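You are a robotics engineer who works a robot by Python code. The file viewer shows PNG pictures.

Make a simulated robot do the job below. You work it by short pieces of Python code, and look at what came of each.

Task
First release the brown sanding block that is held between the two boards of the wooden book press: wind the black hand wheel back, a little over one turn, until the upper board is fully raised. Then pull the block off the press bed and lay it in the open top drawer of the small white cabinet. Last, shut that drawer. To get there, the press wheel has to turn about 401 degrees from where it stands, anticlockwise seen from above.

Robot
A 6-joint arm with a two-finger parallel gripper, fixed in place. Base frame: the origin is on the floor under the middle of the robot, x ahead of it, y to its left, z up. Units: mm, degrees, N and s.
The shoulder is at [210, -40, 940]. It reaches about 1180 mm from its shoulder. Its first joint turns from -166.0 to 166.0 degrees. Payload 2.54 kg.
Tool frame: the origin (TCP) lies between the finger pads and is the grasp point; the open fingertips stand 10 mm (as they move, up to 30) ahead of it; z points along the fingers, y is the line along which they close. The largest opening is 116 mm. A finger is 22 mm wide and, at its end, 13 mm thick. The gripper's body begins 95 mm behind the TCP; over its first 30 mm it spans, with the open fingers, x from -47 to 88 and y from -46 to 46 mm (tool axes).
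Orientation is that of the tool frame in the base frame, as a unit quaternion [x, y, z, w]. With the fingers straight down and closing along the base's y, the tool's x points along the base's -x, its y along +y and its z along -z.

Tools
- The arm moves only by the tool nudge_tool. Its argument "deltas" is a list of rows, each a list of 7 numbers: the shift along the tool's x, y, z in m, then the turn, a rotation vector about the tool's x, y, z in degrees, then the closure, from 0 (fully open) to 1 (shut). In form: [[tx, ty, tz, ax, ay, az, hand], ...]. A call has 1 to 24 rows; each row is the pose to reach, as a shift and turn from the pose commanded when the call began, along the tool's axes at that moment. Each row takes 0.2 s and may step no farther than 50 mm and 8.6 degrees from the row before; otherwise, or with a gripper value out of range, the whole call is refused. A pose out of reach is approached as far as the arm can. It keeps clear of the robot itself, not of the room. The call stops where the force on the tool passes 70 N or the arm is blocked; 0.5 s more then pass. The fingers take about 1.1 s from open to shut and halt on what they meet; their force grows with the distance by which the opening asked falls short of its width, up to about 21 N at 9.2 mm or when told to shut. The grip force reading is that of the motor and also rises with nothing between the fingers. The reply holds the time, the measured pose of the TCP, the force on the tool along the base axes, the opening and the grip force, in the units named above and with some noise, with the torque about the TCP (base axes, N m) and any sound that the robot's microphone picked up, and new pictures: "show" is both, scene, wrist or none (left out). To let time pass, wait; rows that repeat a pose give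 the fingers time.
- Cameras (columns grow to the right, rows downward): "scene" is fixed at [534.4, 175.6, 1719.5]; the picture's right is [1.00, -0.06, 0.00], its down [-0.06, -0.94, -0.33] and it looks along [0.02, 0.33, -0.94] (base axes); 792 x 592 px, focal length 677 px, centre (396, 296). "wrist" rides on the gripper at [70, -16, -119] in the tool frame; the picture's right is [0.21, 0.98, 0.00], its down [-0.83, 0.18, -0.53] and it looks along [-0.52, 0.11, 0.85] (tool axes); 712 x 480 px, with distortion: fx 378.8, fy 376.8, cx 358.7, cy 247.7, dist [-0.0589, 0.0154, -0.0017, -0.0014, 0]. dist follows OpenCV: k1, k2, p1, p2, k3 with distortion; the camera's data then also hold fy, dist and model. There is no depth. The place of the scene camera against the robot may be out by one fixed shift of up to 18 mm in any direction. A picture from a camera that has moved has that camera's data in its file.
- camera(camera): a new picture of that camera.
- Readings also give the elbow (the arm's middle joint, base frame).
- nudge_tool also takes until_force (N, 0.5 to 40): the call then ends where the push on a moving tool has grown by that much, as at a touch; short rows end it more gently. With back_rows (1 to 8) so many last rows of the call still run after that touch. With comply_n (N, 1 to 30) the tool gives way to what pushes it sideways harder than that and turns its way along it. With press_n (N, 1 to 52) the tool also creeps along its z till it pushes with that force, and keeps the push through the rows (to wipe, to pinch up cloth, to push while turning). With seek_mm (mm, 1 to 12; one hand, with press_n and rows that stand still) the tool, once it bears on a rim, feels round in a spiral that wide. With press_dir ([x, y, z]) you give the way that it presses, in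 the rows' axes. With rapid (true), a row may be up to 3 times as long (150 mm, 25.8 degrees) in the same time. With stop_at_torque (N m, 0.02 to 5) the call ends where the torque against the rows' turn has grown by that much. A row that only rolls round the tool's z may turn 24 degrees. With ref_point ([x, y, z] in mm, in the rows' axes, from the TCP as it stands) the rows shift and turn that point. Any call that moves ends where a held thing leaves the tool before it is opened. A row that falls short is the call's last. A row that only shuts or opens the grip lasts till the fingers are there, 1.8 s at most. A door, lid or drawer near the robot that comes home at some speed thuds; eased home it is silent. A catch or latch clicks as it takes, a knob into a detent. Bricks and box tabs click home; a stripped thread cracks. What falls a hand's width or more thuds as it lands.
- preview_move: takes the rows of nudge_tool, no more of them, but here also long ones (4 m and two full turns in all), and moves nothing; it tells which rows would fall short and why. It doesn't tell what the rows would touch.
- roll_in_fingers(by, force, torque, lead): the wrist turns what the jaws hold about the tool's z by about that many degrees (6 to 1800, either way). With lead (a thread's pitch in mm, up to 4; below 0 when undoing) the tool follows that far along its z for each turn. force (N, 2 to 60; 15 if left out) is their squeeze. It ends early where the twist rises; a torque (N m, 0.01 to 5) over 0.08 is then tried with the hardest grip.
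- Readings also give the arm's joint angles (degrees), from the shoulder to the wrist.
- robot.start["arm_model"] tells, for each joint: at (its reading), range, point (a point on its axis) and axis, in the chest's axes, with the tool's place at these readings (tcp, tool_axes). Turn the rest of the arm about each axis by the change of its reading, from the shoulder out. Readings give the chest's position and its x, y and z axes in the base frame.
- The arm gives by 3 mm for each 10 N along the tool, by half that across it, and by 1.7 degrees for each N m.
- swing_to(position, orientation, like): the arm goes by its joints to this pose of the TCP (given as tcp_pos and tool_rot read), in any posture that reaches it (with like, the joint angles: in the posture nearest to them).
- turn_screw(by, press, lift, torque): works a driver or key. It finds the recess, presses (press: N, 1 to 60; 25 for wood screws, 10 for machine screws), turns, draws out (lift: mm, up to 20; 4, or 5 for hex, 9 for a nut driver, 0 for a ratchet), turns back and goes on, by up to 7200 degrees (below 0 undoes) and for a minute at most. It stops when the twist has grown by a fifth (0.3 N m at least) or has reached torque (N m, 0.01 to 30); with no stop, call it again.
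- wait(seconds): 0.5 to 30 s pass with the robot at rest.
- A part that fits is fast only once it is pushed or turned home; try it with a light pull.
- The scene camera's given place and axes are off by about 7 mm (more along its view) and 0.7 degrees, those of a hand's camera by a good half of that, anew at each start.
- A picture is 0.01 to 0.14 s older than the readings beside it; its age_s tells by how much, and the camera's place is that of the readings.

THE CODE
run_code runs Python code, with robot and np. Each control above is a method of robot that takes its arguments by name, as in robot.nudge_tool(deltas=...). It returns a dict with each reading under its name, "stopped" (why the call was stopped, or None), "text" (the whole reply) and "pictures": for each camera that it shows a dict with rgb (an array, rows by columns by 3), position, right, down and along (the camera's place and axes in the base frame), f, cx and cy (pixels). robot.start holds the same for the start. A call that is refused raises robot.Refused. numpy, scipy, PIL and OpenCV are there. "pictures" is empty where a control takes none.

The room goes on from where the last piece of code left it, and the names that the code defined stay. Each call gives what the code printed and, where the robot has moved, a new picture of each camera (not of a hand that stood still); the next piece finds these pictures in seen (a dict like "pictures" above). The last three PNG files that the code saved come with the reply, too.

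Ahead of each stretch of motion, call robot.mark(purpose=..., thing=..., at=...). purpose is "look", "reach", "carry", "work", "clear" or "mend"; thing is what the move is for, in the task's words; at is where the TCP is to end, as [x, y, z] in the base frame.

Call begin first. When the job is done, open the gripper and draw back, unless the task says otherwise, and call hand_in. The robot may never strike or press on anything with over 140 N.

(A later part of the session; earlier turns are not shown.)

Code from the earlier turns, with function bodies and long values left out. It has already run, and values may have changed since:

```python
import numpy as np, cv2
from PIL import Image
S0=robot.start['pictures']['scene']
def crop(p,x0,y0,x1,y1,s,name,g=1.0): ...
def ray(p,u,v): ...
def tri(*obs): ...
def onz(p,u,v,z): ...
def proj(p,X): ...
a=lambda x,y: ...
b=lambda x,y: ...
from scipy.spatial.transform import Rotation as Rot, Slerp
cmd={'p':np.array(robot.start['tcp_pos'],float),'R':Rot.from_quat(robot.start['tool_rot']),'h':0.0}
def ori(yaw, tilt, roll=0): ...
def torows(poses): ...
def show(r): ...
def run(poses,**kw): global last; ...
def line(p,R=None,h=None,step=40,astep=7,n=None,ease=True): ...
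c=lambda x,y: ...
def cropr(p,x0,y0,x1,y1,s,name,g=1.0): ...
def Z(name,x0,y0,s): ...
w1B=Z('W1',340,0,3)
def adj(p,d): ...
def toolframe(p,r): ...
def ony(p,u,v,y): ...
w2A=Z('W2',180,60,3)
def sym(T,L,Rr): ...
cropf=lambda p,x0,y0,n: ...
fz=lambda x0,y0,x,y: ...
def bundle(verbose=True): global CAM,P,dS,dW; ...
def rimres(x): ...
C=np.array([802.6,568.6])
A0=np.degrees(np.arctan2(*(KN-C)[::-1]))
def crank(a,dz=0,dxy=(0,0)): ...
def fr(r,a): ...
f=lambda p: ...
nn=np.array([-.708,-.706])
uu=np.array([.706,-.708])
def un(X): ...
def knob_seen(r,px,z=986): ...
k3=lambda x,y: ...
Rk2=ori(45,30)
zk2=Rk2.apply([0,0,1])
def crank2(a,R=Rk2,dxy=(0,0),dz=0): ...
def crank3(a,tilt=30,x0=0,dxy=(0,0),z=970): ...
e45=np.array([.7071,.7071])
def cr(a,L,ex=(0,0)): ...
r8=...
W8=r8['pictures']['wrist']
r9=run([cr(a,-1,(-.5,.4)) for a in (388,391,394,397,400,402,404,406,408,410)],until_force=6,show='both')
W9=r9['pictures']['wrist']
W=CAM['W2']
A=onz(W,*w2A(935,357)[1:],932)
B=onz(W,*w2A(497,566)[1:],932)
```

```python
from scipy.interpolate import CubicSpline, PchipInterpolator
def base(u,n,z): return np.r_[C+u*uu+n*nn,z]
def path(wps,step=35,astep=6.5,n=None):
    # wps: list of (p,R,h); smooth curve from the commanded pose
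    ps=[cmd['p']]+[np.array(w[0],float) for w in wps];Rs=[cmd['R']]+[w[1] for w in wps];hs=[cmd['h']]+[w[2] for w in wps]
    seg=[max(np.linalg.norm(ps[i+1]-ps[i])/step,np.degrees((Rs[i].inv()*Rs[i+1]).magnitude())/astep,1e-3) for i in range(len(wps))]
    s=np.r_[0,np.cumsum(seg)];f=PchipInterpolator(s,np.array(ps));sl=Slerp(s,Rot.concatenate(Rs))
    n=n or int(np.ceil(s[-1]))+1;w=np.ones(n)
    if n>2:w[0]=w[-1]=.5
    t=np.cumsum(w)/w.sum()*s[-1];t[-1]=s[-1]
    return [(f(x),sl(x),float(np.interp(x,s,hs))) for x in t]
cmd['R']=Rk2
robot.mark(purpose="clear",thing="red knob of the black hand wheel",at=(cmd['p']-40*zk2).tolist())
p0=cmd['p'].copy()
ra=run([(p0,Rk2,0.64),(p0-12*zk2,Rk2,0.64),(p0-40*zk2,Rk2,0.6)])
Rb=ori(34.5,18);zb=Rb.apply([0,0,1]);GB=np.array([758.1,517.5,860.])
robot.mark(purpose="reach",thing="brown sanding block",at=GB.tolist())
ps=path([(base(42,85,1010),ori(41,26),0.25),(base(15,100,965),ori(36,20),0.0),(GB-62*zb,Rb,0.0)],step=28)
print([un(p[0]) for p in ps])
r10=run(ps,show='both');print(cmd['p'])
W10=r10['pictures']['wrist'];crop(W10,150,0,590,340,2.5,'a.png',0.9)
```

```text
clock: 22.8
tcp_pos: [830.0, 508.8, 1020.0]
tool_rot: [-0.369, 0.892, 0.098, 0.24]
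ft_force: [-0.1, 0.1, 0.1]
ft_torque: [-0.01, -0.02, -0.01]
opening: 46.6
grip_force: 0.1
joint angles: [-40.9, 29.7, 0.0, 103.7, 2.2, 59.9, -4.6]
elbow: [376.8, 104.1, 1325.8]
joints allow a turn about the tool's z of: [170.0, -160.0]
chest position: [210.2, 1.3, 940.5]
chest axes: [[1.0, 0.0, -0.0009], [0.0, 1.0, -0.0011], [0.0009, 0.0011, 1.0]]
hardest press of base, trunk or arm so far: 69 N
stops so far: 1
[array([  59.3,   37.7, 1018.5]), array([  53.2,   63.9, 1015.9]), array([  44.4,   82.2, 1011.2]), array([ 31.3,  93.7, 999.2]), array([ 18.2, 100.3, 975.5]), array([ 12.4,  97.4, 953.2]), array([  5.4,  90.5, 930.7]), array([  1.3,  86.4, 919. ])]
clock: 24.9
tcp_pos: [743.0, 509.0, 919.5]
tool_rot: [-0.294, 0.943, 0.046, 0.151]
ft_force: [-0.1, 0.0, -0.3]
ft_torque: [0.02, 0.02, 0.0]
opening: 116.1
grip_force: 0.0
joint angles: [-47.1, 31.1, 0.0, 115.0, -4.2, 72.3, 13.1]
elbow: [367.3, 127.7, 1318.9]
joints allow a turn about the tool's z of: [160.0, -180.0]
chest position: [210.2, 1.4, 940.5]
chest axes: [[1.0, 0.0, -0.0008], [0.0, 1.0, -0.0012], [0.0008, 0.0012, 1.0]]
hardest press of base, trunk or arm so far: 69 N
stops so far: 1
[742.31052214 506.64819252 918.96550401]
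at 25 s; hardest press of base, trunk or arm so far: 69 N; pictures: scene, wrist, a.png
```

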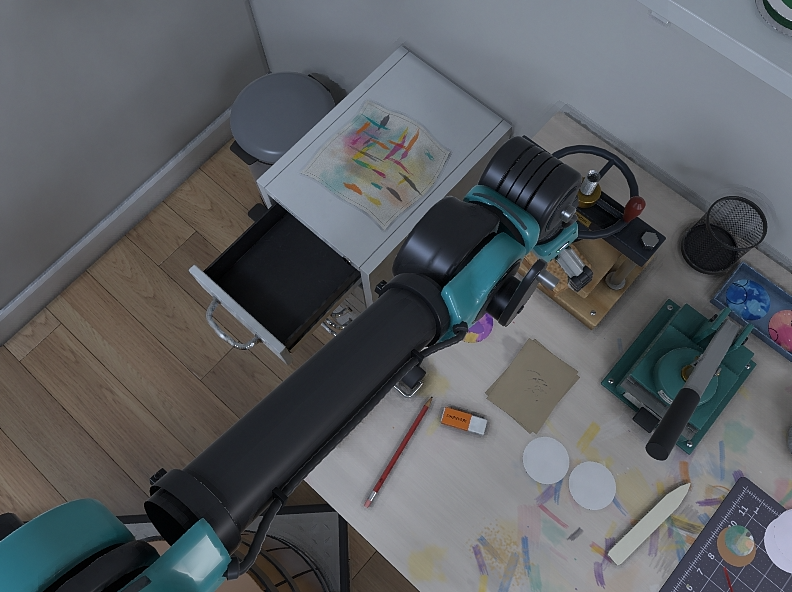

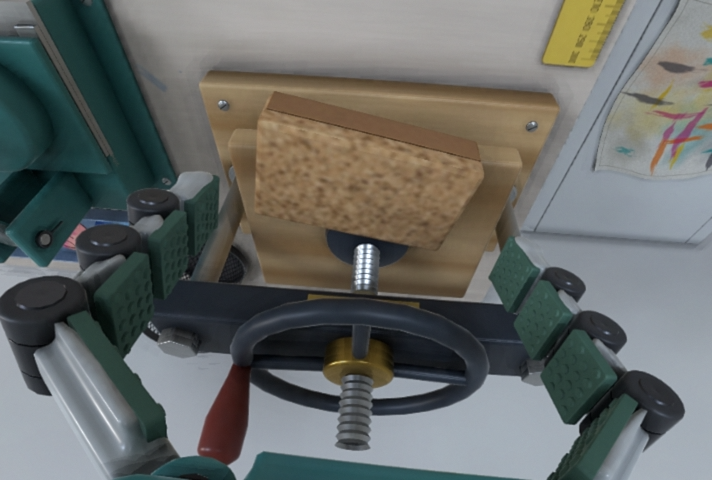

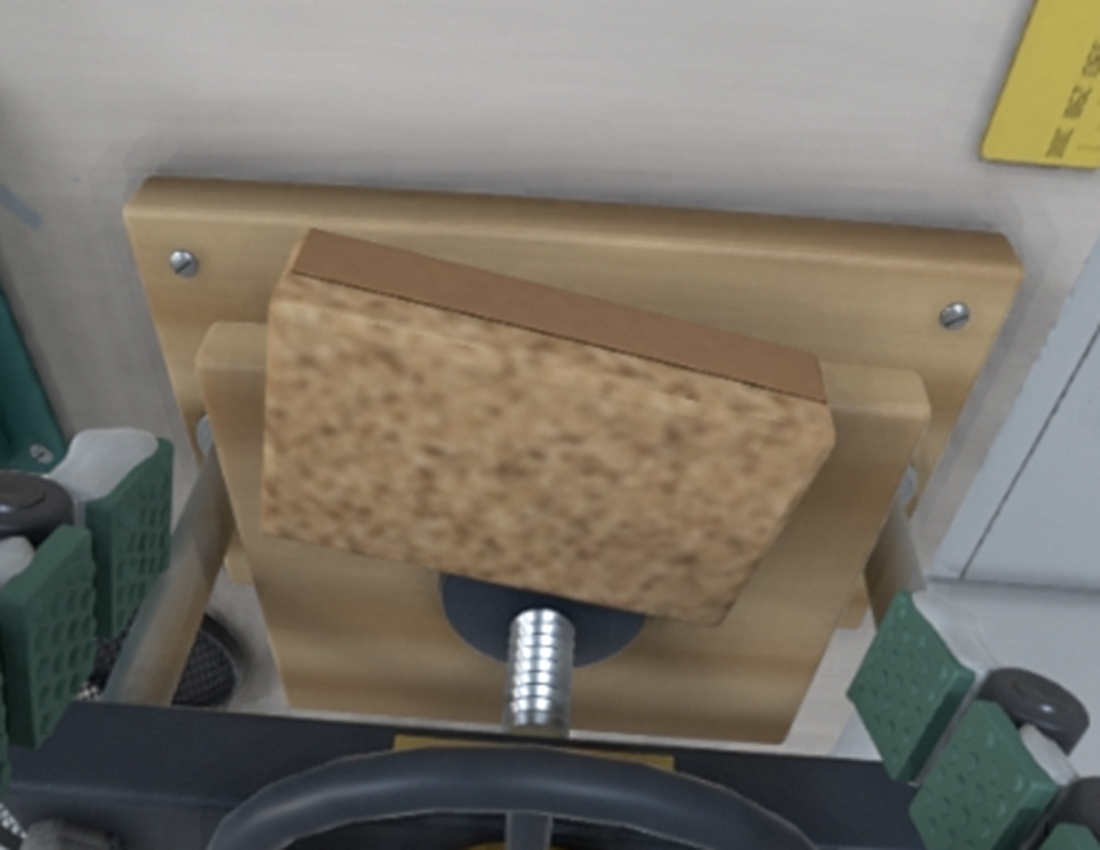

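```python
W=adj(W10,dW);k10=lambda x,y:(150+(x+.5)/2.5-.5,(y+.5)/2.5-.5)
def at_xy(W,px,xy):
    o,d=ray(W,*px);s_=((np.array(xy[:2])-o[:2])@d[:2])/(d[:2]@d[:2]);return (o+s_*d).round(1)
for k,px in dict(screwL=(954,316),screwR=(183,263),rulerA=(979,159)).items(): print(k,P[k].round(1),onz(W,*k10(*px),P[k][2]))
cs={}
for k,px in dict(boardL=(930,417),boardR=(196,366),boardLb=(917,372),boardRb=(212,322),blkLb=(816,355),blkRb=(311,228),blkLs=(825,404),blkRs=(291,273),blkLback=(724,625),blkRback=(263,532)).items():
    X=onz(W,*k10(*px),P[k][2]+10);cs[k]=X
    print(k,P[k].round(1),'same xy:',at_xy(W,k10(*px),P[k]),'z+10:',X,'in grasp frame',Rb.inv().apply(X-GB).round(1))
# rim clearance in the tool frame at the grasp
t=np.radians(np.arange(0,360,3));rim=Rb.inv().apply(np.c_[C[0]+62*np.cos(t),C[1]+62*np.sin(t),932+0*t]-GB)
print('rim max x',rim[:,0].max().round(1),'min z',rim[:,2].min().round(1),'knob',Rb.inv().apply(np.array([846,525,986])-GB).round(1),'spindle',Rb.inv().apply(np.r_[C,972]-GB).round(1))
```

```text
screwL [686.1 599.9 779.1] [688.4 602.2 779.1]
screwR [834.4 451.8 779. ] [837.6 452.4 779. ]
rulerA [662.3 576.1 758.4] [665.1 577.7 758.4]
boardL [697.  579.2 828.4] same xy: [697.7 579.  839. ] z+10: [697.8 579.6 838.4] in grasp frame [20.5 85.3 16.1]
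boardR [813.4 461.9 828.6] same xy: [813.2 462.5 839.7] z+10: [814.2 462.7 838.6] in grasp frame [ -7.8 -76.9  25. ]
boardLb [696.6 579.2 810.8] same xy: [697.2 579.1 822.3] z+10: [697.5 580.3 820.8] in grasp frame [25.8 86.1 32.8]
boardRb [813.4 461.8 810.8] same xy: [813.5 461.3 823.1] z+10: [815.2 461.7 820.8] in grasp frame [ -2.6 -78.3  42.1]
blkLb [707.6 548.7 828.2] same xy: [708.5 548.3 839.7] z+10: [708.9 549.3 838.2] in grasp frame [28.2 54.1 13.8]
blkRb [767.9 460.9 828. ] same xy: [768.  460.3 838.1] z+10: [768.1 460.3 838. ] in grasp frame [ 29.8 -52.8  13.5]
blkLs [707.2 547.4 845.8] same xy: [708.5 546.9 858.1] z+10: [709.1 548.6 855.8] in grasp frame [23.  53.4 -3. ]
blkRs [767.6 460.3 845. ] same xy: [767.6 460.2 855.9] z+10: [768.2 460.4 855. ] in grasp frame [ 24.4 -52.8  -2.7]
blkLback [754.6 578.5 858.7] same xy: [754.6 578.5 870.1] z+10: [755.5 580.  868.7] in grasp frame [-34.3  53.    2. ]
blkRback [815.6 491.2 856.2] same xy: [815.6 491.3 868.7] z+10: [818.2 492.3 866.2] in grasp frame [-35.4 -54.8   5. ]
rim max x -25.7 min z -67.4 knob [-111.9  -43.6  -96.1] spindle [-97.   16.9 -86.2]
at 25 s; hardest press of base, trunk or arm so far: 69 N; pictures: none, as the robot has not moved
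```

```python
off=np.array(r10['tcp_pos'])-cmd['p']
GB2=GB+np.array([0.8,0.5,0.5])
ps=line(GB2-0.7*off,Rb,0.0,step=12)
r11=run(ps,until_force=6,show='wrist')
print(Rb.inv().apply(np.array(r11['tcp_pos'])-GB2).round(1))
if r11['stopped'] is None and np.abs(Rb.inv().apply(np.array(r11['tcp_pos'])-GB2)).max()<3.5:
    r12=run([(cmd['p'],Rb,1.0)],show='both')
```

```text
clock: 27.7
tcp_pos: [757.1, 515.6, 859.9]
tool_rot: [-0.294, 0.943, 0.045, 0.151]
ft_force: [0.3, 0.3, -0.6]
ft_torque: [0.04, 0.01, 0.01]
opening: 116.1
grip_force: 0.0
joint angles: [-46.5, 36.6, 0.0, 120.7, -4.0, 72.3, 12.5]
elbow: [393.5, 152.2, 1294.4]
joints allow a turn about the tool's z of: [160.0, -180.0]
chest position: [210.2, 1.5, 940.5]
chest axes: [[1.0, 0.0, -0.0009], [0.0, 1.0, -0.0013], [0.0009, 0.0013, 1.0]]
hardest press of base, trunk or arm so far: 69 N
stops so far: 1
[ 2.9 -1.  -0.3]
clock: 29.0
tcp_pos: [757.0, 515.5, 860.8]
tool_rot: [-0.294, 0.943, 0.045, 0.15]
ft_force: [1.9, -0.5, 3.7]
mean force: [-0.15, -0.17, 1.53]
ft_torque: [0.02, -0.02, -0.03]
opening: 109.8
grip_force: 20.5
joint angles: [-46.6, 36.6, 0.0, 120.7, -4.0, 72.4, 12.6]
elbow: [392.0, 153.7, 1298.2]
joints allow a turn about the tool's z of: [160.0, -180.0]
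chest position: [210.1, 1.4, 940.5]
chest axes: [[1.0, 0.0, -0.0008], [0.0, 1.0, -0.0012], [0.0008, 0.0012, 1.0]]
hardest press of base, trunk or arm so far: 69 N
stops so far: 1
at 29 s; hardest press of base, trunk or arm so far: 69 N; pictures: scene, wrist
```

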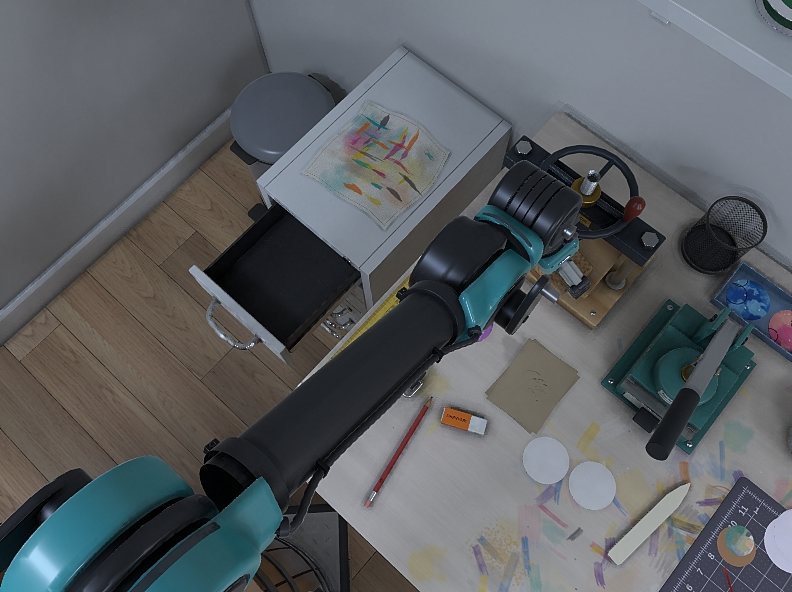

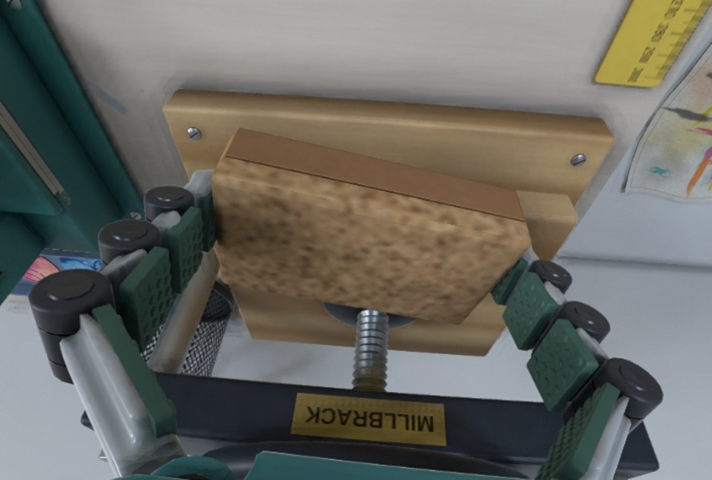

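```python
cS=lambda x,y:(170+(x+.5)/4-.5,140+(y+.5)/4-.5);cW=lambda x,y:(400+(x+.5)/4-.5,30+(y+.5)/4-.5)
for z in (500,510,520,530,570,580):
    print(z,'floor edge L: S',[un(onz(CAM['S0'],*cS(*p),z))[:2] for p in [(190,567),(470,293)]],'W0',[un(onz(CAM['W0'],*cW(*p),z))[:2] for p in [(470,185),(592,505)]],'W1',un(onz(CAM['W1'],*w1B(888,268)[1:],z))[:2],
     '| wall top S',un(onz(CAM['S0'],*cS(135,525),z))[:2],un(onz(CAM['S0'],*cS(478,845),z))[:2],'W0',un(onz(CAM['W0'],*cW(513,150),z))[:2],un(onz(CAM['W0'],*cW(108,385),z))[:2],'marker',un(onz(CAM['W0'],*cW(380,610),z))[:2])
Rd=ori(44.9,18)
robot.mark(purpose="carry",thing="brown sanding block",at=base(-365,272,538).tolist())
u0=un(cmd['p']);print(u0)
ps=path([(base(u0[0],u0[1]+5,869),Rb,1.0),(base(u0[0]-6,130,874),Rb,1.0),(base(-30,190,876),ori(36,18),1.0)],step=22)
print([un(p[0]) for p in ps])
r13=run(ps,show='both')
```

```text
500 floor edge L: S [array([-467.6,  364.3]), array([-468.9,  172.3])] W0 [array([-464. ,  340.4]), array([-464.9,  144.2])] W1 [-474.9  169.4] | wall top S [-503.3  367.1] [-267.6  370.1] W0 [-488.5  344.9] [-262.3  346.9] marker [-338.4  148.2]
510 floor edge L: S [array([-462.9,  365.1]), array([-464.3,  174.7])] W0 [array([-461.3,  343.7]), array([-462.2,  149.8])] W1 [-467.5  172. ] | wall top S [-498.3  367.9] [-264.5  370.9] W0 [-485.5  348. ] [-262.1  349.9] marker [-337.3  153.8]
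520 floor edge L: S [array([-458.2,  365.9]), array([-459.5,  177. ])] W0 [array([-458.7,  346.9]), array([-459.5,  155.4])] W1 [-460.   174.6] | wall top S [-493.3  368.6] [-261.5  371.7] W0 [-482.5  351.1] [-261.9  353. ] marker [-336.2  159.3]
530 floor edge L: S [array([-453.5,  366.7]), array([-454.8,  179.5])] W0 [array([-456.1,  350. ]), array([-456.9,  161. ])] W1 [-452.7  177.1] | wall top S [-488.3  369.3] [-258.5  372.4] W0 [-479.6  354.2] [-261.8  356.1] marker [-335.   164.8]
570 floor edge L: S [array([-434.8,  369.9]), array([-436.,  189.])] W0 [array([-445.5,  362.7]), array([-446.3,  183.3])] W1 [-422.8  187.4] | wall top S [-468.4  372.5] [-246.4  375.3] W0 [-467.9  366.7] [-261.1  368.4] marker [-330.6  187. ]
580 floor edge L: S [array([-430.1,  370.6]), array([-431.3,  191.4])] W0 [array([-442.8,  365.9]), array([-443.6,  188.8])] W1 [-415.4  189.9] | wall top S [-463.4  373.2] [-243.3  376.1] W0 [-464.9  369.8] [-260.9  371.5] marker [-329.5  192.4]
[  5.8  68.2 860.1]
[array([  5.8,  72.8, 868.8]), array([  5.4,  88.8, 871.7]), array([  3.9, 109.8, 873.1]), array([-1.000e-01,  1.297e+02,  8.740e+02]), array([ -6.5, 147.2, 874.8]), array([-14.4, 164.7, 875.5]), array([-24.3, 181.7, 875.9]), array([-30. , 189.9, 876. ])]
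clock: 31.1
tcp_pos: [648.1, 456.3, 876.8]
tool_rot: [-0.304, 0.94, 0.047, 0.148]
ft_force: [0.5, -0.1, -0.3]
ft_torque: [-0.02, 0.01, -0.01]
opening: 109.8
grip_force: 21.0
joint angles: [-50.2, 22.8, 0.0, 127.2, -4.5, 72.7, 15.1]
elbow: [319.8, 94.7, 1348.6]
joints allow a turn about the tool's z of: [150.0, -180.0]
chest position: [210.1, 1.3, 940.5]
chest axes: [[1.0, -0.0001, -0.0008], [0.0001, 1.0, -0.001], [0.0008, 0.001, 1.0]]
hardest press of base, trunk or arm so far: 69 N
stops so far: 1
at 31 s; hardest press of base, trunk or arm so far: 69 N; pictures: scene, wrist
```

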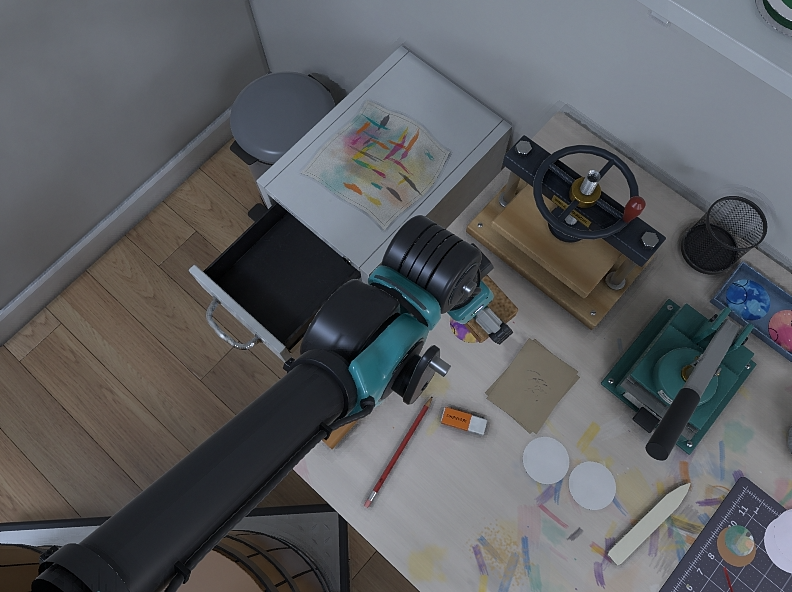

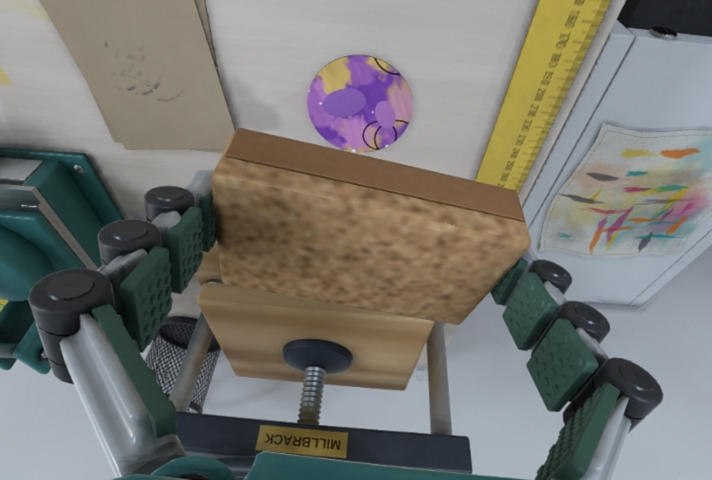

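```python
ps=path([(base(-150,255,866),ori(39,18),1.0),(base(-300,275,810),ori(43,18),1.0),(base(-360,274,710),Rd,1.0),(base(-365,272,630),Rd,1.0)],step=40)
print([un(p[0]) for p in ps])
pv=robot.preview_move(deltas=torows(ps+[(base(-365,272,538),Rd,1.0)]));print(pv['text'])
if 'every row' in pv['text']:
    r14=run(ps,show='both');print(un(r14['tcp_pos']))
    W14=r14['pictures']['wrist'];crop(W14,0,0,712,480,1.6,'a.png',0.6)
```

```text
[array([-46.4, 201.6, 875.7]), array([-79.8, 222.2, 873.9]), array([-113.6,  239.5,  870.6]), array([-146.9,  253.7,  866.4]), array([-182.2,  264.1,  859.8]), array([-220.9,  270.2,  848.7]), array([-258.7,  273.3,  833.9]), array([-291.1,  274.6,  816.3]), array([-316.9,  275.3,  793.9]), array([-340.8,  275.2,  761.2]), array([-357.1,  274.4,  724.2]), array([-362.1,  273.1,  688.1]), array([-364.5,  272.1,  649.9]), array([-364.9,  271.9,  630. ])]
every row is in reach
clock: 34.9
tcp_pos: [354.7, 634.5, 630.2]
tool_rot: [-0.375, 0.914, 0.058, 0.143]
ft_force: [-0.7, 0.2, 0.0]
ft_torque: [-0.02, 0.01, 0.02]
opening: 109.8
grip_force: 20.9
joint angles: [-81.8, 51.6, 0.0, 153.0, -11.0, 75.8, 38.6]
elbow: [261.5, 301.6, 1215.3]
joints allow a turn about the tool's z of: [130.0, -210.0]
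chest position: [211.3, 2.1, 939.1]
chest axes: [[1.0, 0.0, -0.0005], [0.0, 1.0, -0.0018], [0.0005, 0.0018, 1.0]]
hardest press of base, trunk or arm so far: 69 N
stops so far: 1
[-362.9  270.6  630.2]
at 35 s; hardest press of base, trunk or arm so far: 69 N; pictures: scene, wrist, a.png
```

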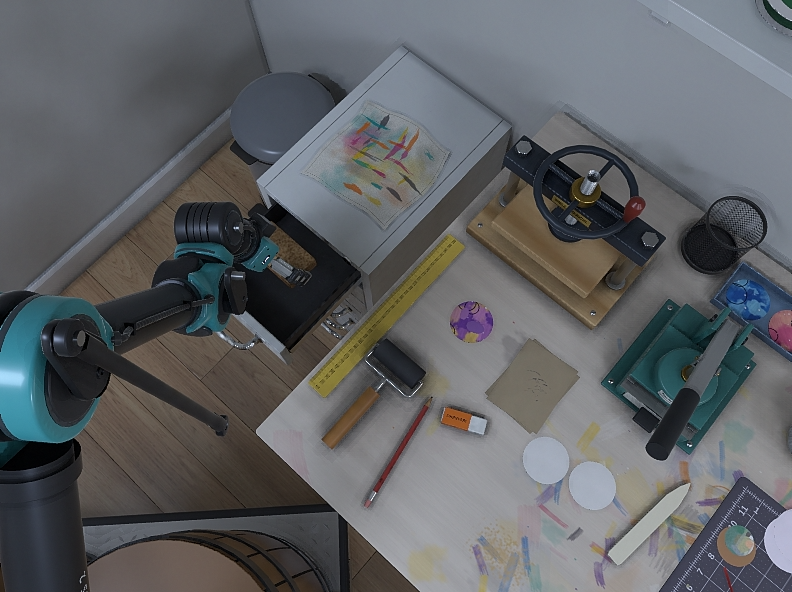

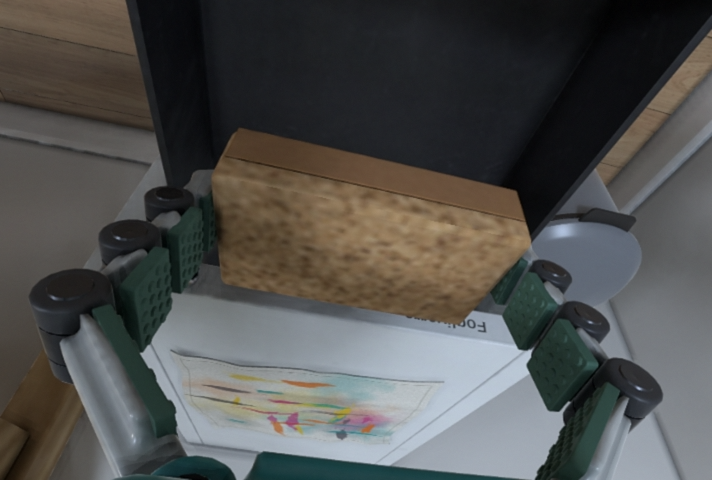

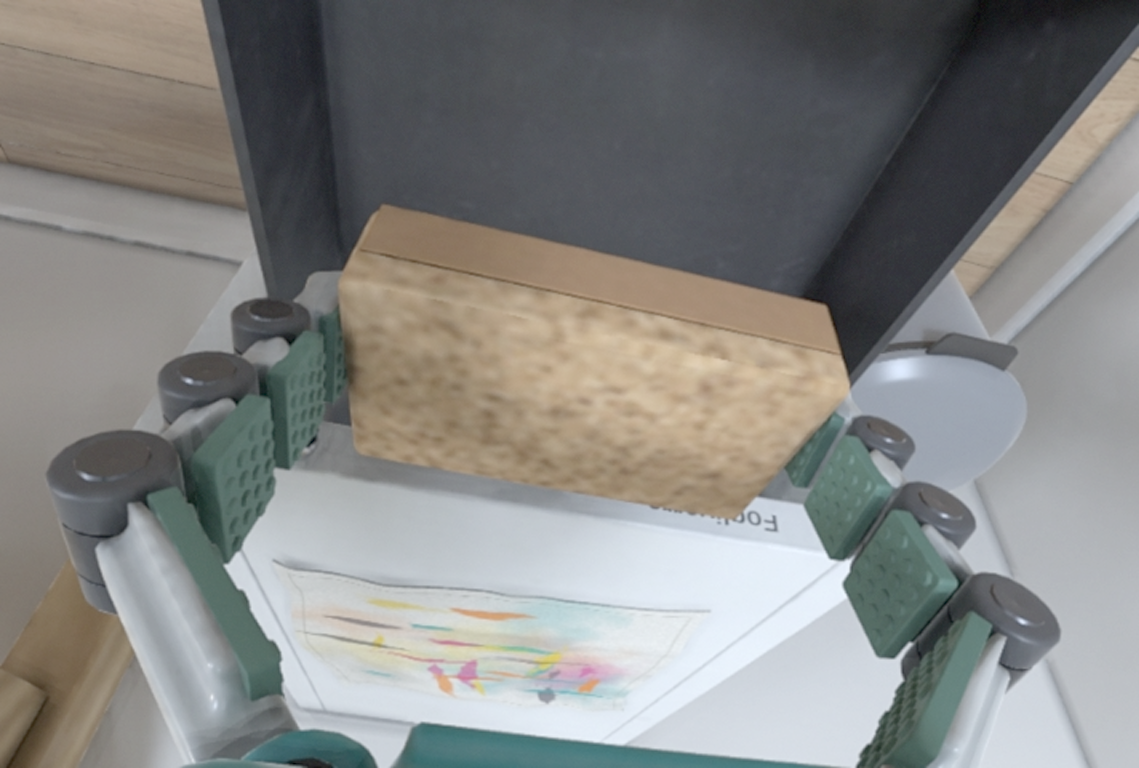

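```python
W=adj(W14,dW);k14=lambda x,y:((x+.5)/1.6-.5,(y+.5)/1.6-.5)
for z in (510,515,520,525): print(z,[un(onz(W,*k14(*p),z))[:2] for p in [(320,20),(342,250),(975,25),(822,270)]])
for z in (565,570,575): print(z,[un(onz(W,*k14(*p),z))[:2] for p in [(219,10),(272,290),(1139,30),(870,355)]])
print('cab top edge',[un(onz(W,*k14(*p),613.7)) for p in [(300,472),(800,548)]])
R=Rot.from_quat(r14['tool_rot']);TT=toolframe(W,r14)
bl=[ony(TT,*k14(*p),y) for p,y in [((384,206),-53.5),((825,305),53.5),((354,450),-53.5),((737,516),53.5)]]
print(bl,[R.apply(x).round(1) for x in bl])
for nm,x in dict(body_near=[88,0,-95],body_far=[-47,0,-95]).items(): print(nm,un(base(-365,262,541)+Rd.apply(x)))
```

```text
510 [array([-264.2,  291.3]), array([-264.3,  196.9]), array([-467.3,  337.9]), array([-468.3,  239.5])]
515 [array([-266.2,  293.3]), array([-266.1,  201.2]), array([-464.5,  338.8]), array([-465.5,  242.7])]
520 [array([-268. ,  295.3]), array([-268.1,  205.4]), array([-461.6,  339.7]), array([-462.6,  245.8])]
525 [array([-270. ,  297.3]), array([-270. ,  209.6]), array([-458.9,  340.6]), array([-459.8,  249.1])]
565 [array([-260.5,  310.4]), array([-258.7,  219. ]), array([-472.8,  356.2]), array([-472.4,  244.9])]
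570 [array([-263.3,  312.4]), array([-261.4,  223.9]), array([-468.9,  356.8]), array([-468.4,  249. ])]
575 [array([-266. ,  314.6]), array([-264.2,  228.9]), array([-464.9,  357.5]), array([-464.4,  253.1])]
cab top edge [array([-280.5,  181. ,  613.7]), array([-467.2,  184.9,  613.7])]
[array([ 25.4, -53.5,  25.4]), array([29.4, 53.5, 11. ]), array([-36.7, -53.5,   8.1]), array([-33.6,  53.5,   4.1])] [array([ 25.9, -49.7, -31.9]), array([-55.1,  20.8, -19.5]), array([ 64.2, -11.8,   3.5]), array([-13.9,  61.4,   6.3])]
body_near [-364.9  375.   604.2]
body_far [-364.9  246.6  645.9]
at 35 s; hardest press of base, trunk or arm so far: 69 N; pictures: none, as the robot has not moved
```

```python
r15=run(line(base(-366,267,556),Rd,1.0,step=25))
if r15['stopped'] is None:
    r15=run(line(base(-366,267,529),Rd,1.0,step=3,ease=False),until_force=3,show='both');print(un(r15['tcp_pos']))
```

```text
clock: 36.1
tcp_pos: [355.2, 640.1, 555.4]
tool_rot: [-0.375, 0.914, 0.058, 0.143]
ft_force: [-0.4, 0.3, -0.7]
ft_torque: [0.04, 0.02, -0.01]
opening: 109.8
grip_force: 20.8
joint angles: [-81.7, 60.7, 0.0, 158.6, -11.0, 75.8, 38.5]
elbow: [266.2, 345.7, 1157.8]
joints allow a turn about the tool's z of: [130.0, -210.0]
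chest position: [211.3, 2.3, 939.1]
chest axes: [[1.0, 0.0, -0.0005], [0.0, 1.0, -0.002], [0.0005, 0.002, 1.0]]
hardest press of base, trunk or arm so far: 69 N
stops so far: 1
clock: 38.2
tcp_pos: [357.3, 640.8, 537.5]
tool_rot: [-0.375, 0.914, 0.058, 0.144]
ft_force: [0.5, -0.3, -0.5]
ft_torque: [-0.01, 0.0, -0.01]
opening: 109.8
grip_force: 20.4
joint angles: [-81.5, 62.9, 0.0, 159.8, -11.0, 75.7, 38.3]
elbow: [269.7, 352.4, 1143.9]
joints allow a turn about the tool's z of: [130.0, -210.0]
chest position: [211.3, 2.2, 939.1]
chest axes: [[1.0, 0.0, -0.0005], [0.0, 1.0, -0.0019], [0.0005, 0.0019, 1.0]]
hardest press of base, trunk or arm so far: 69 N
stops so far: 1
stopped in row 8: the force on the tool changed by as much as was asked; the commanded pose now lies on the row's line, as far along as the tool got
[-365.5  264.3  537.5]
at 38 s; hardest press of base, trunk or arm so far: 69 N; pictures: scene, wrist
```

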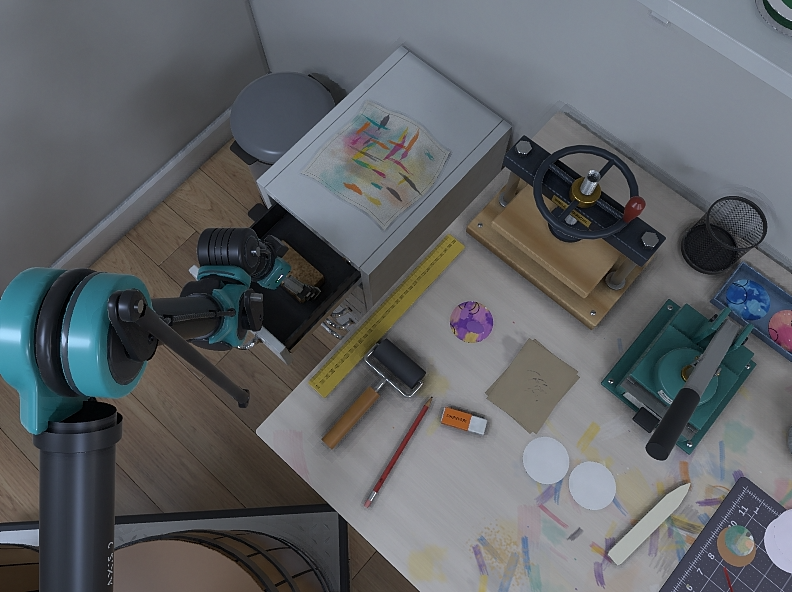

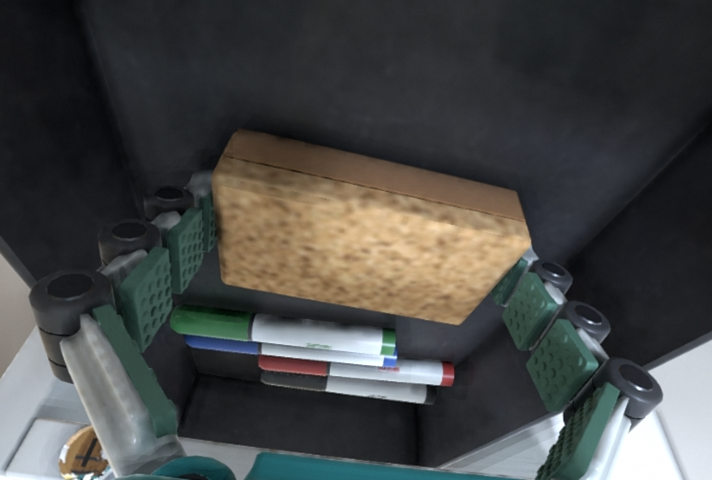

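```python
print('handle',[un(tri((CAM['S0'],*cS(*s)),(CAM['W0'],*cW(*w)))[0]) for s,w in [((205,785),(228,143)),((155,700),(322,97)),((290,828),(155,215))]])
cmd['R']=Rd
Rp=ori(44.9,30)
print(robot.preview_move(deltas=torows([(base(-365,275,630),Rd,0),(base(-365,360,665),ori(44.9,24),.6),(base(-365,432,630),Rp,1),(base(-365,428,600),Rp,1),(base(-365,320,600),Rp,1),(base(-365,210,600),Rp,1)]))['text'])
robot.mark(purpose="clear",thing="brown sanding block",at=base(-365,280,625).tolist())
p0=cmd['p'].copy()
ps=[(p0,Rd,0.0),(p0,Rd,0.0),(p0,Rd,0.0)]+[(p0+np.r_[nn*dn,dz],Rd,0.0) for dn,dz in [(1,8),(4,28),(9,58),(16,88)]]
r16=run(ps,show='both')
```

```text
handle [array([-358.3,  435.6,  562.5]), array([-408. ,  425.1,  547.7]), array([-316.2,  424.4,  561.1])]
would fall short: row 3, 4, 5 (row 3: joint 3 at its end (1 is at the shoulder); short by 40.0 mm and 3.0 degrees; another posture of the arm reaches the last pose)
clock: 40.7
tcp_pos: [345.7, 628.6, 625.8]
tool_rot: [-0.375, 0.914, 0.057, 0.144]
ft_force: [0.4, 0.7, -0.5]
ft_torque: [0.0, -0.02, -0.02]
opening: 116.0
grip_force: 0.0
joint angles: [-82.5, 51.7, 0.0, 154.4, -11.2, 76.0, 39.3]
elbow: [254.3, 308.6, 1217.1]
joints allow a turn about the tool's z of: [130.0, -210.0]
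chest position: [211.3, 2.1, 939.1]
chest axes: [[1.0, 0.0, -0.0005], [0.0, 1.0, -0.0018], [0.0005, 0.0018, 1.0]]
hardest press of base, trunk or arm so far: 69 N
stops so far: 1
at 41 s; hardest press of base, trunk or arm so far: 69 N; pictures: scene, wrist
```

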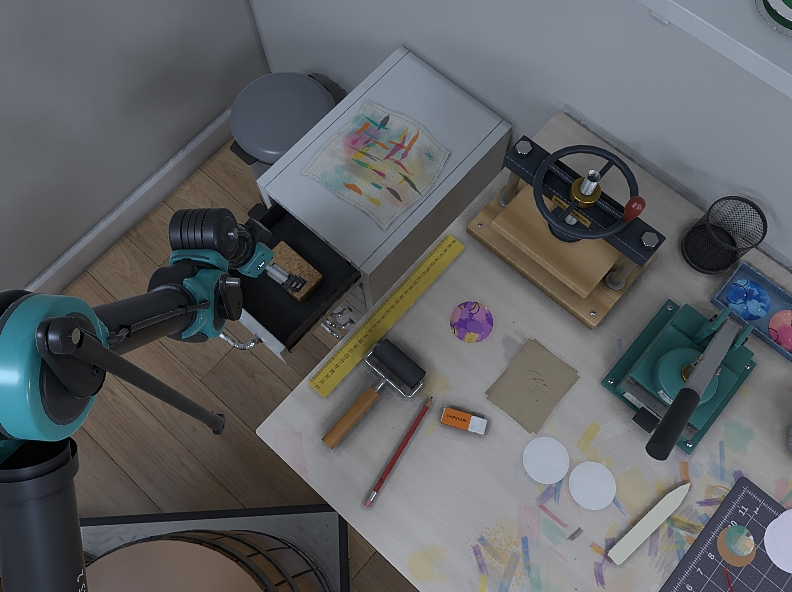

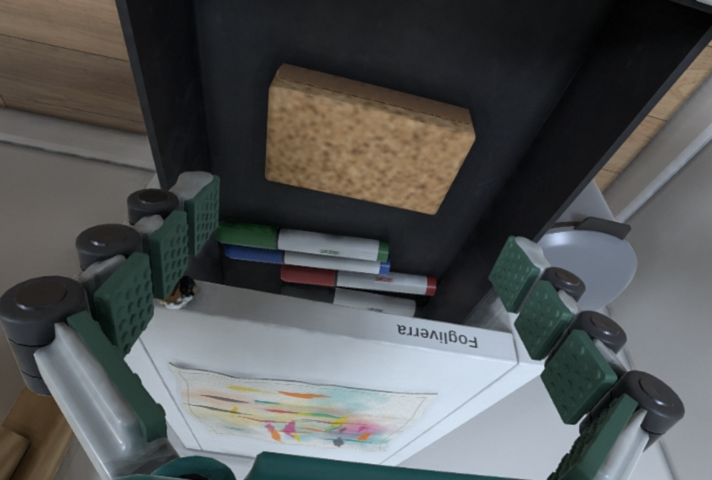

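```python
for u_ in (-365,-385,-400):
    for R_,nm in ((Rd,'18'),(ori(44.9,15),'15'),(ori(30,20),'y30 20')):
        print(u_,nm,robot.preview_move(deltas=torows([(base(u_,350,650),R_,.6),(base(u_,424,640),R_,1),(base(u_,422,605),R_,1),(base(u_,380,605),R_,1),(base(u_,320,605),R_,1),(base(u_,200,605),R_,1)]))['text'])
W16=r16['pictures']['wrist'];W=adj(W16,dW)
print('front inner top edge',un(onz(W,675,1,588.7)),un(onz(W,711,14,588.7)),'cab',un(onz(W,200,303,613.7)),un(onz(W,516,362,613.7)))
print('block',[un(onz(W,*p,516)) for p in [(282,64),(470,110)]])
```

```text
-365 18 would fall short: row 3 (row 3: joint 3 at its end (1 is at the shoulder); short by 23.0 mm and 0.0 degrees; another posture of the arm reaches the last pose)
-365 15 would fall short: row 3 (row 3: joint 3 at its end (1 is at the shoulder); short by 10.0 mm and 0.0 degrees; another posture of the arm reaches the last pose)
-365 y30 20 would fall short: row 3 (row 3: joint 3 at its end (1 is at the shoulder); short by 11.0 mm and 0.0 degrees; another posture of the arm reaches the last pose)
-385 18 would fall short: row 3 (row 3: joint 3 at its end (1 is at the shoulder); short by 5.0 mm and 0.0 degrees; another posture of the arm reaches the last pose)
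-385 15 every row is in reach
-385 y30 20 every row is in reach
-400 18 every row is in reach
-400 15 every row is in reach
-400 y30 20 every row is in reach
front inner top edge [-436.5  373.8  588.7] [-449.4  373.5  588.7] cab [-291.7  197.4  613.7] [-485.1  186.1  613.7]
block [array([-312.3,  291.5,  516. ]), array([-419.2,  290.7,  516. ])]
at 41 s; hardest press of base, trunk or arm so far: 69 N; pictures: scene, wrist
```

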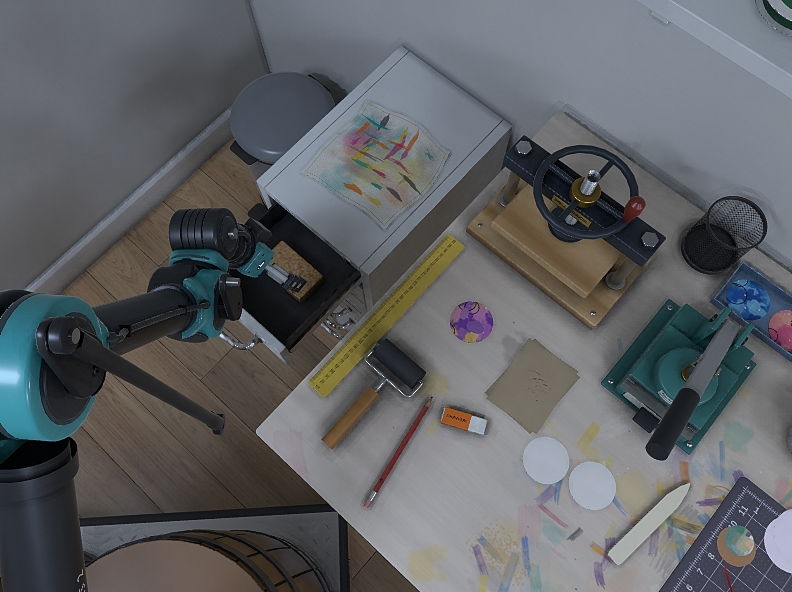

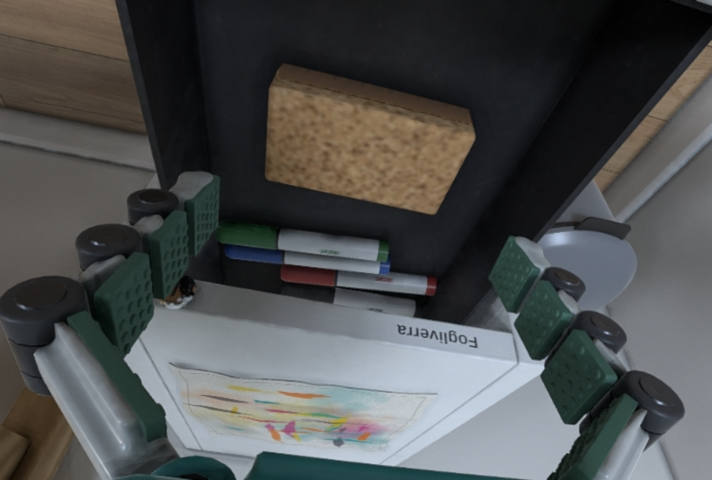

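```python
UP=-400
robot.mark(purpose="reach",thing="top drawer of the white cabinet",at=base(UP,422,606).tolist())
ps=path([(base(-382,345,643),Rd,0.5),(base(UP+2,410,640),Rd,1.0),(base(UP,423,622),Rd,1.0),(base(UP,422,606),Rd,1.0)],step=24)
print([un(p[0]) for p in ps])
pv=robot.preview_move(deltas=torows(ps));print(pv['text'])
if 'every row' in pv['text']:
    r17=run(ps,show='both');print(un(r17['tcp_pos']))
```

```text
[array([-368.1,  290.4,  629.8]), array([-373.3,  310.6,  637.2]), array([-378.4,  331.2,  642. ]), array([-383.7,  352.1,  643. ]), array([-389.6,  374.9,  642.5]), array([-395.1,  396.7,  641.4]), array([-398.6,  414.2,  637.8]), array([-399.9,  422.8,  617.2]), array([-399.9,  421.9,  606. ])]
every row is in reach
clock: 42.8
tcp_pos: [220.7, 552.7, 603.8]
tool_rot: [-0.376, 0.913, 0.061, 0.147]
ft_force: [-1.4, 0.0, 0.3]
ft_torque: [0.01, 0.0, 0.03]
opening: 0.0
grip_force: 16.6
joint angles: [-94.6, 50.8, 0.0, 166.3, -14.2, 78.2, 51.3]
elbow: [183.0, 305.1, 1221.6]
joints allow a turn about the tool's z of: [120.0, -220.0]
chest position: [211.2, 2.1, 939.1]
chest axes: [[1.0, 0.0001, -0.0004], [-0.0001, 1.0, -0.0017], [0.0004, 0.0017, 1.0]]
hardest press of base, trunk or arm so far: 69 N
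stops so far: 1
[-399.6  423.2  603.8]
at 43 s; hardest press of base, trunk or arm so far: 69 N; pictures: scene, wrist
```

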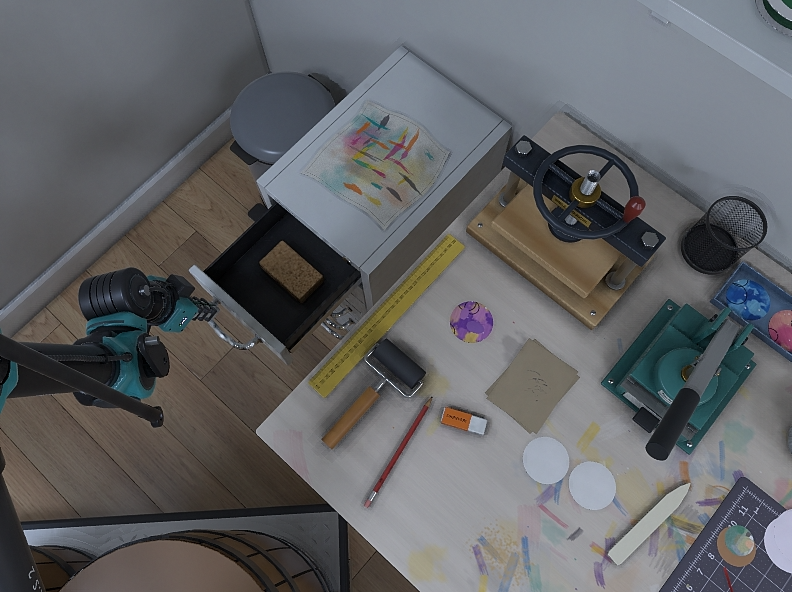

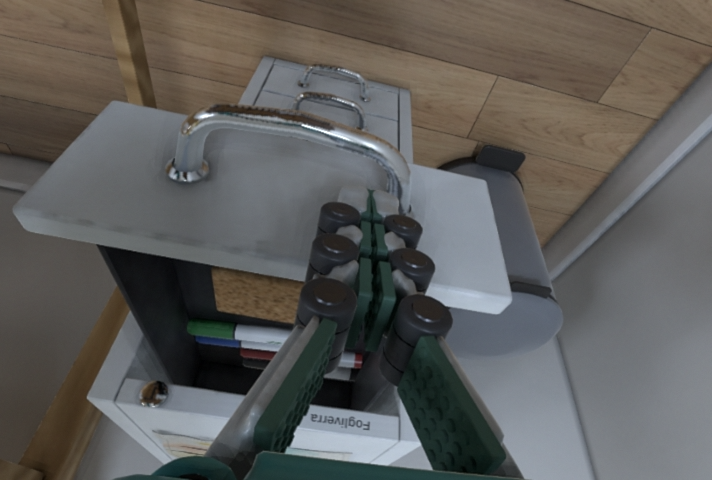

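```python
robot.mark(purpose="work",thing="top drawer of the white cabinet",at=base(UP,210,605).tolist())
ns=[416,410,404,396,384,369,353,337,321,305,289,274,261,251,244]
r18=run([(base(UP,n_,605.5),Rd,1.0) for n_ in ns],show='wrist');print(un(r18['tcp_pos']))
if r18['stopped'] is None and np.linalg.norm(r18['ft_force'])<20:
    r19=run([(base(UP,n_,605.5),Rd,1.0) for n_ in np.r_[np.arange(239,220,-5),np.arange(220,198,-3)]],until_force=10,show='both');print(un(r19['tcp_pos']))
```

```text
clock: 46.1
tcp_pos: [346.0, 678.6, 604.5]
tool_rot: [-0.376, 0.913, 0.059, 0.144]
ft_force: [-3.4, -2.3, 1.6]
ft_torque: [-0.06, 0.01, 0.04]
opening: 0.0
grip_force: 14.9
joint angles: [-82.9, 56.9, 0.0, 150.3, -11.3, 75.9, 39.5]
elbow: [256.1, 328.5, 1182.8]
joints allow a turn about the tool's z of: [130.0, -210.0]
chest position: [211.2, 2.2, 939.1]
chest axes: [[1.0, 0.0, -0.0005], [0.0, 1.0, -0.0019], [0.0005, 0.0019, 1.0]]
hardest press of base, trunk or arm so far: 69 N
stops so far: 1
[-400.2  245.6  604.5]
clock: 48.9
tcp_pos: [370.0, 702.6, 604.0]
tool_rot: [-0.377, 0.913, 0.057, 0.144]
ft_force: [-1.2, -0.3, 0.8]
ft_torque: [0.0, 0.02, 0.0]
opening: 0.0
grip_force: 16.3
joint angles: [-81.2, 58.9, 0.0, 146.9, -11.0, 75.7, 37.7]
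elbow: [267.6, 335.8, 1172.0]
joints allow a turn about the tool's z of: [130.0, -210.0]
chest position: [211.3, 2.3, 939.1]
chest axes: [[1.0, -0.0001, -0.0005], [0.0001, 1.0, -0.002], [0.0005, 0.002, 1.0]]
heard: click
hardest press of base, trunk or arm so far: 69 N
stops so far: 1
stopped in row 11: the force on the tool changed by as much as was asked; the commanded pose now lies on the row's line, as far along as the tool got
[-400.3  211.7  604. ]
at 49 s; hardest press of base, trunk or arm so far: 69 N; pictures: scene, wrist
```

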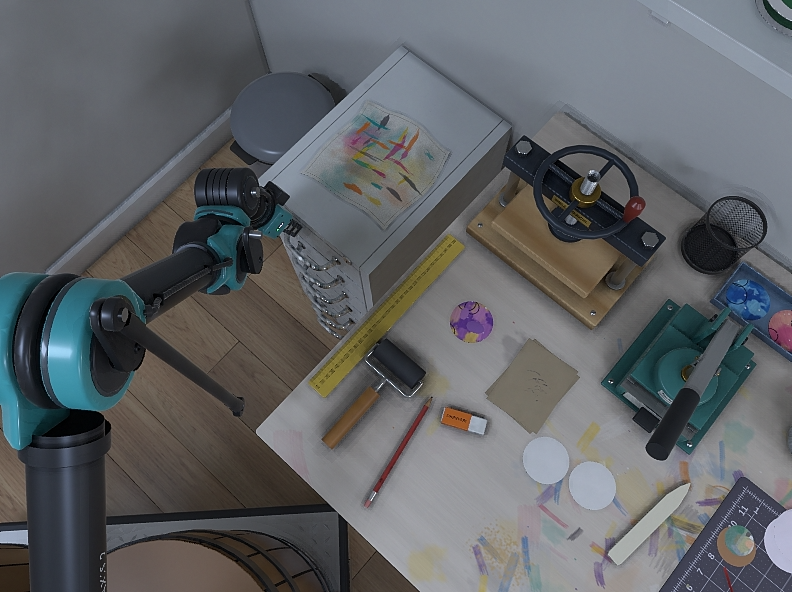

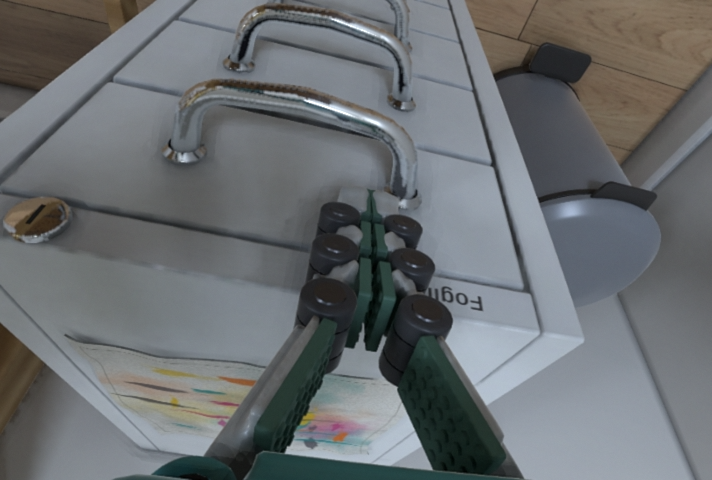

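```python
cmd['R']=Rd
robot.mark(purpose="clear",thing="top drawer of the white cabinet",at=base(-395,320,730).tolist())
r20=run(path([(base(UP,240,628),Rd,0.9),(base(-398,280,680),Rd,0.3),(base(-395,320,730),Rd,0.0)],step=26),show='both')
S20=r20['pictures']['scene']
f=lambda p:cv2.resize((255*(p['rgb'][120:340,455:680]/255.)**0.7).astype(np.uint8),None,fx=3,fy=3,interpolation=cv2.INTER_CUBIC)
Image.fromarray(np.hstack([f(S0),f(S20)])).save('a.png')
Image.fromarray(np.clip(4*np.abs(cv2.GaussianBlur(S0['rgb'],(3,3),0).astype(int)-cv2.GaussianBlur(S20['rgb'],(3,3),0)),0,255).astype(np.uint8)).save('b.png')
```

```text
clock: 50.9
tcp_pos: [298.2, 622.7, 730.6]
tool_rot: [-0.377, 0.913, 0.057, 0.144]
ft_force: [-0.4, 0.1, -0.7]
ft_torque: [-0.03, 0.01, -0.01]
opening: 115.6
grip_force: 0.0
joint angles: [-86.9, 38.9, 0.0, 144.3, -12.4, 76.9, 43.4]
elbow: [224.6, 238.4, 1284.9]
joints allow a turn about the tool's z of: [120.0, -210.0]
chest position: [211.2, 1.9, 939.1]
chest axes: [[1.0, 0.0, -0.0005], [0.0, 1.0, -0.0016], [0.0005, 0.0016, 1.0]]
hardest press of base, trunk or arm so far: 69 N
stops so far: 1
at 51 s; hardest press of base, trunk or arm so far: 69 N; pictures: scene, wrist, a.png, b.png
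```

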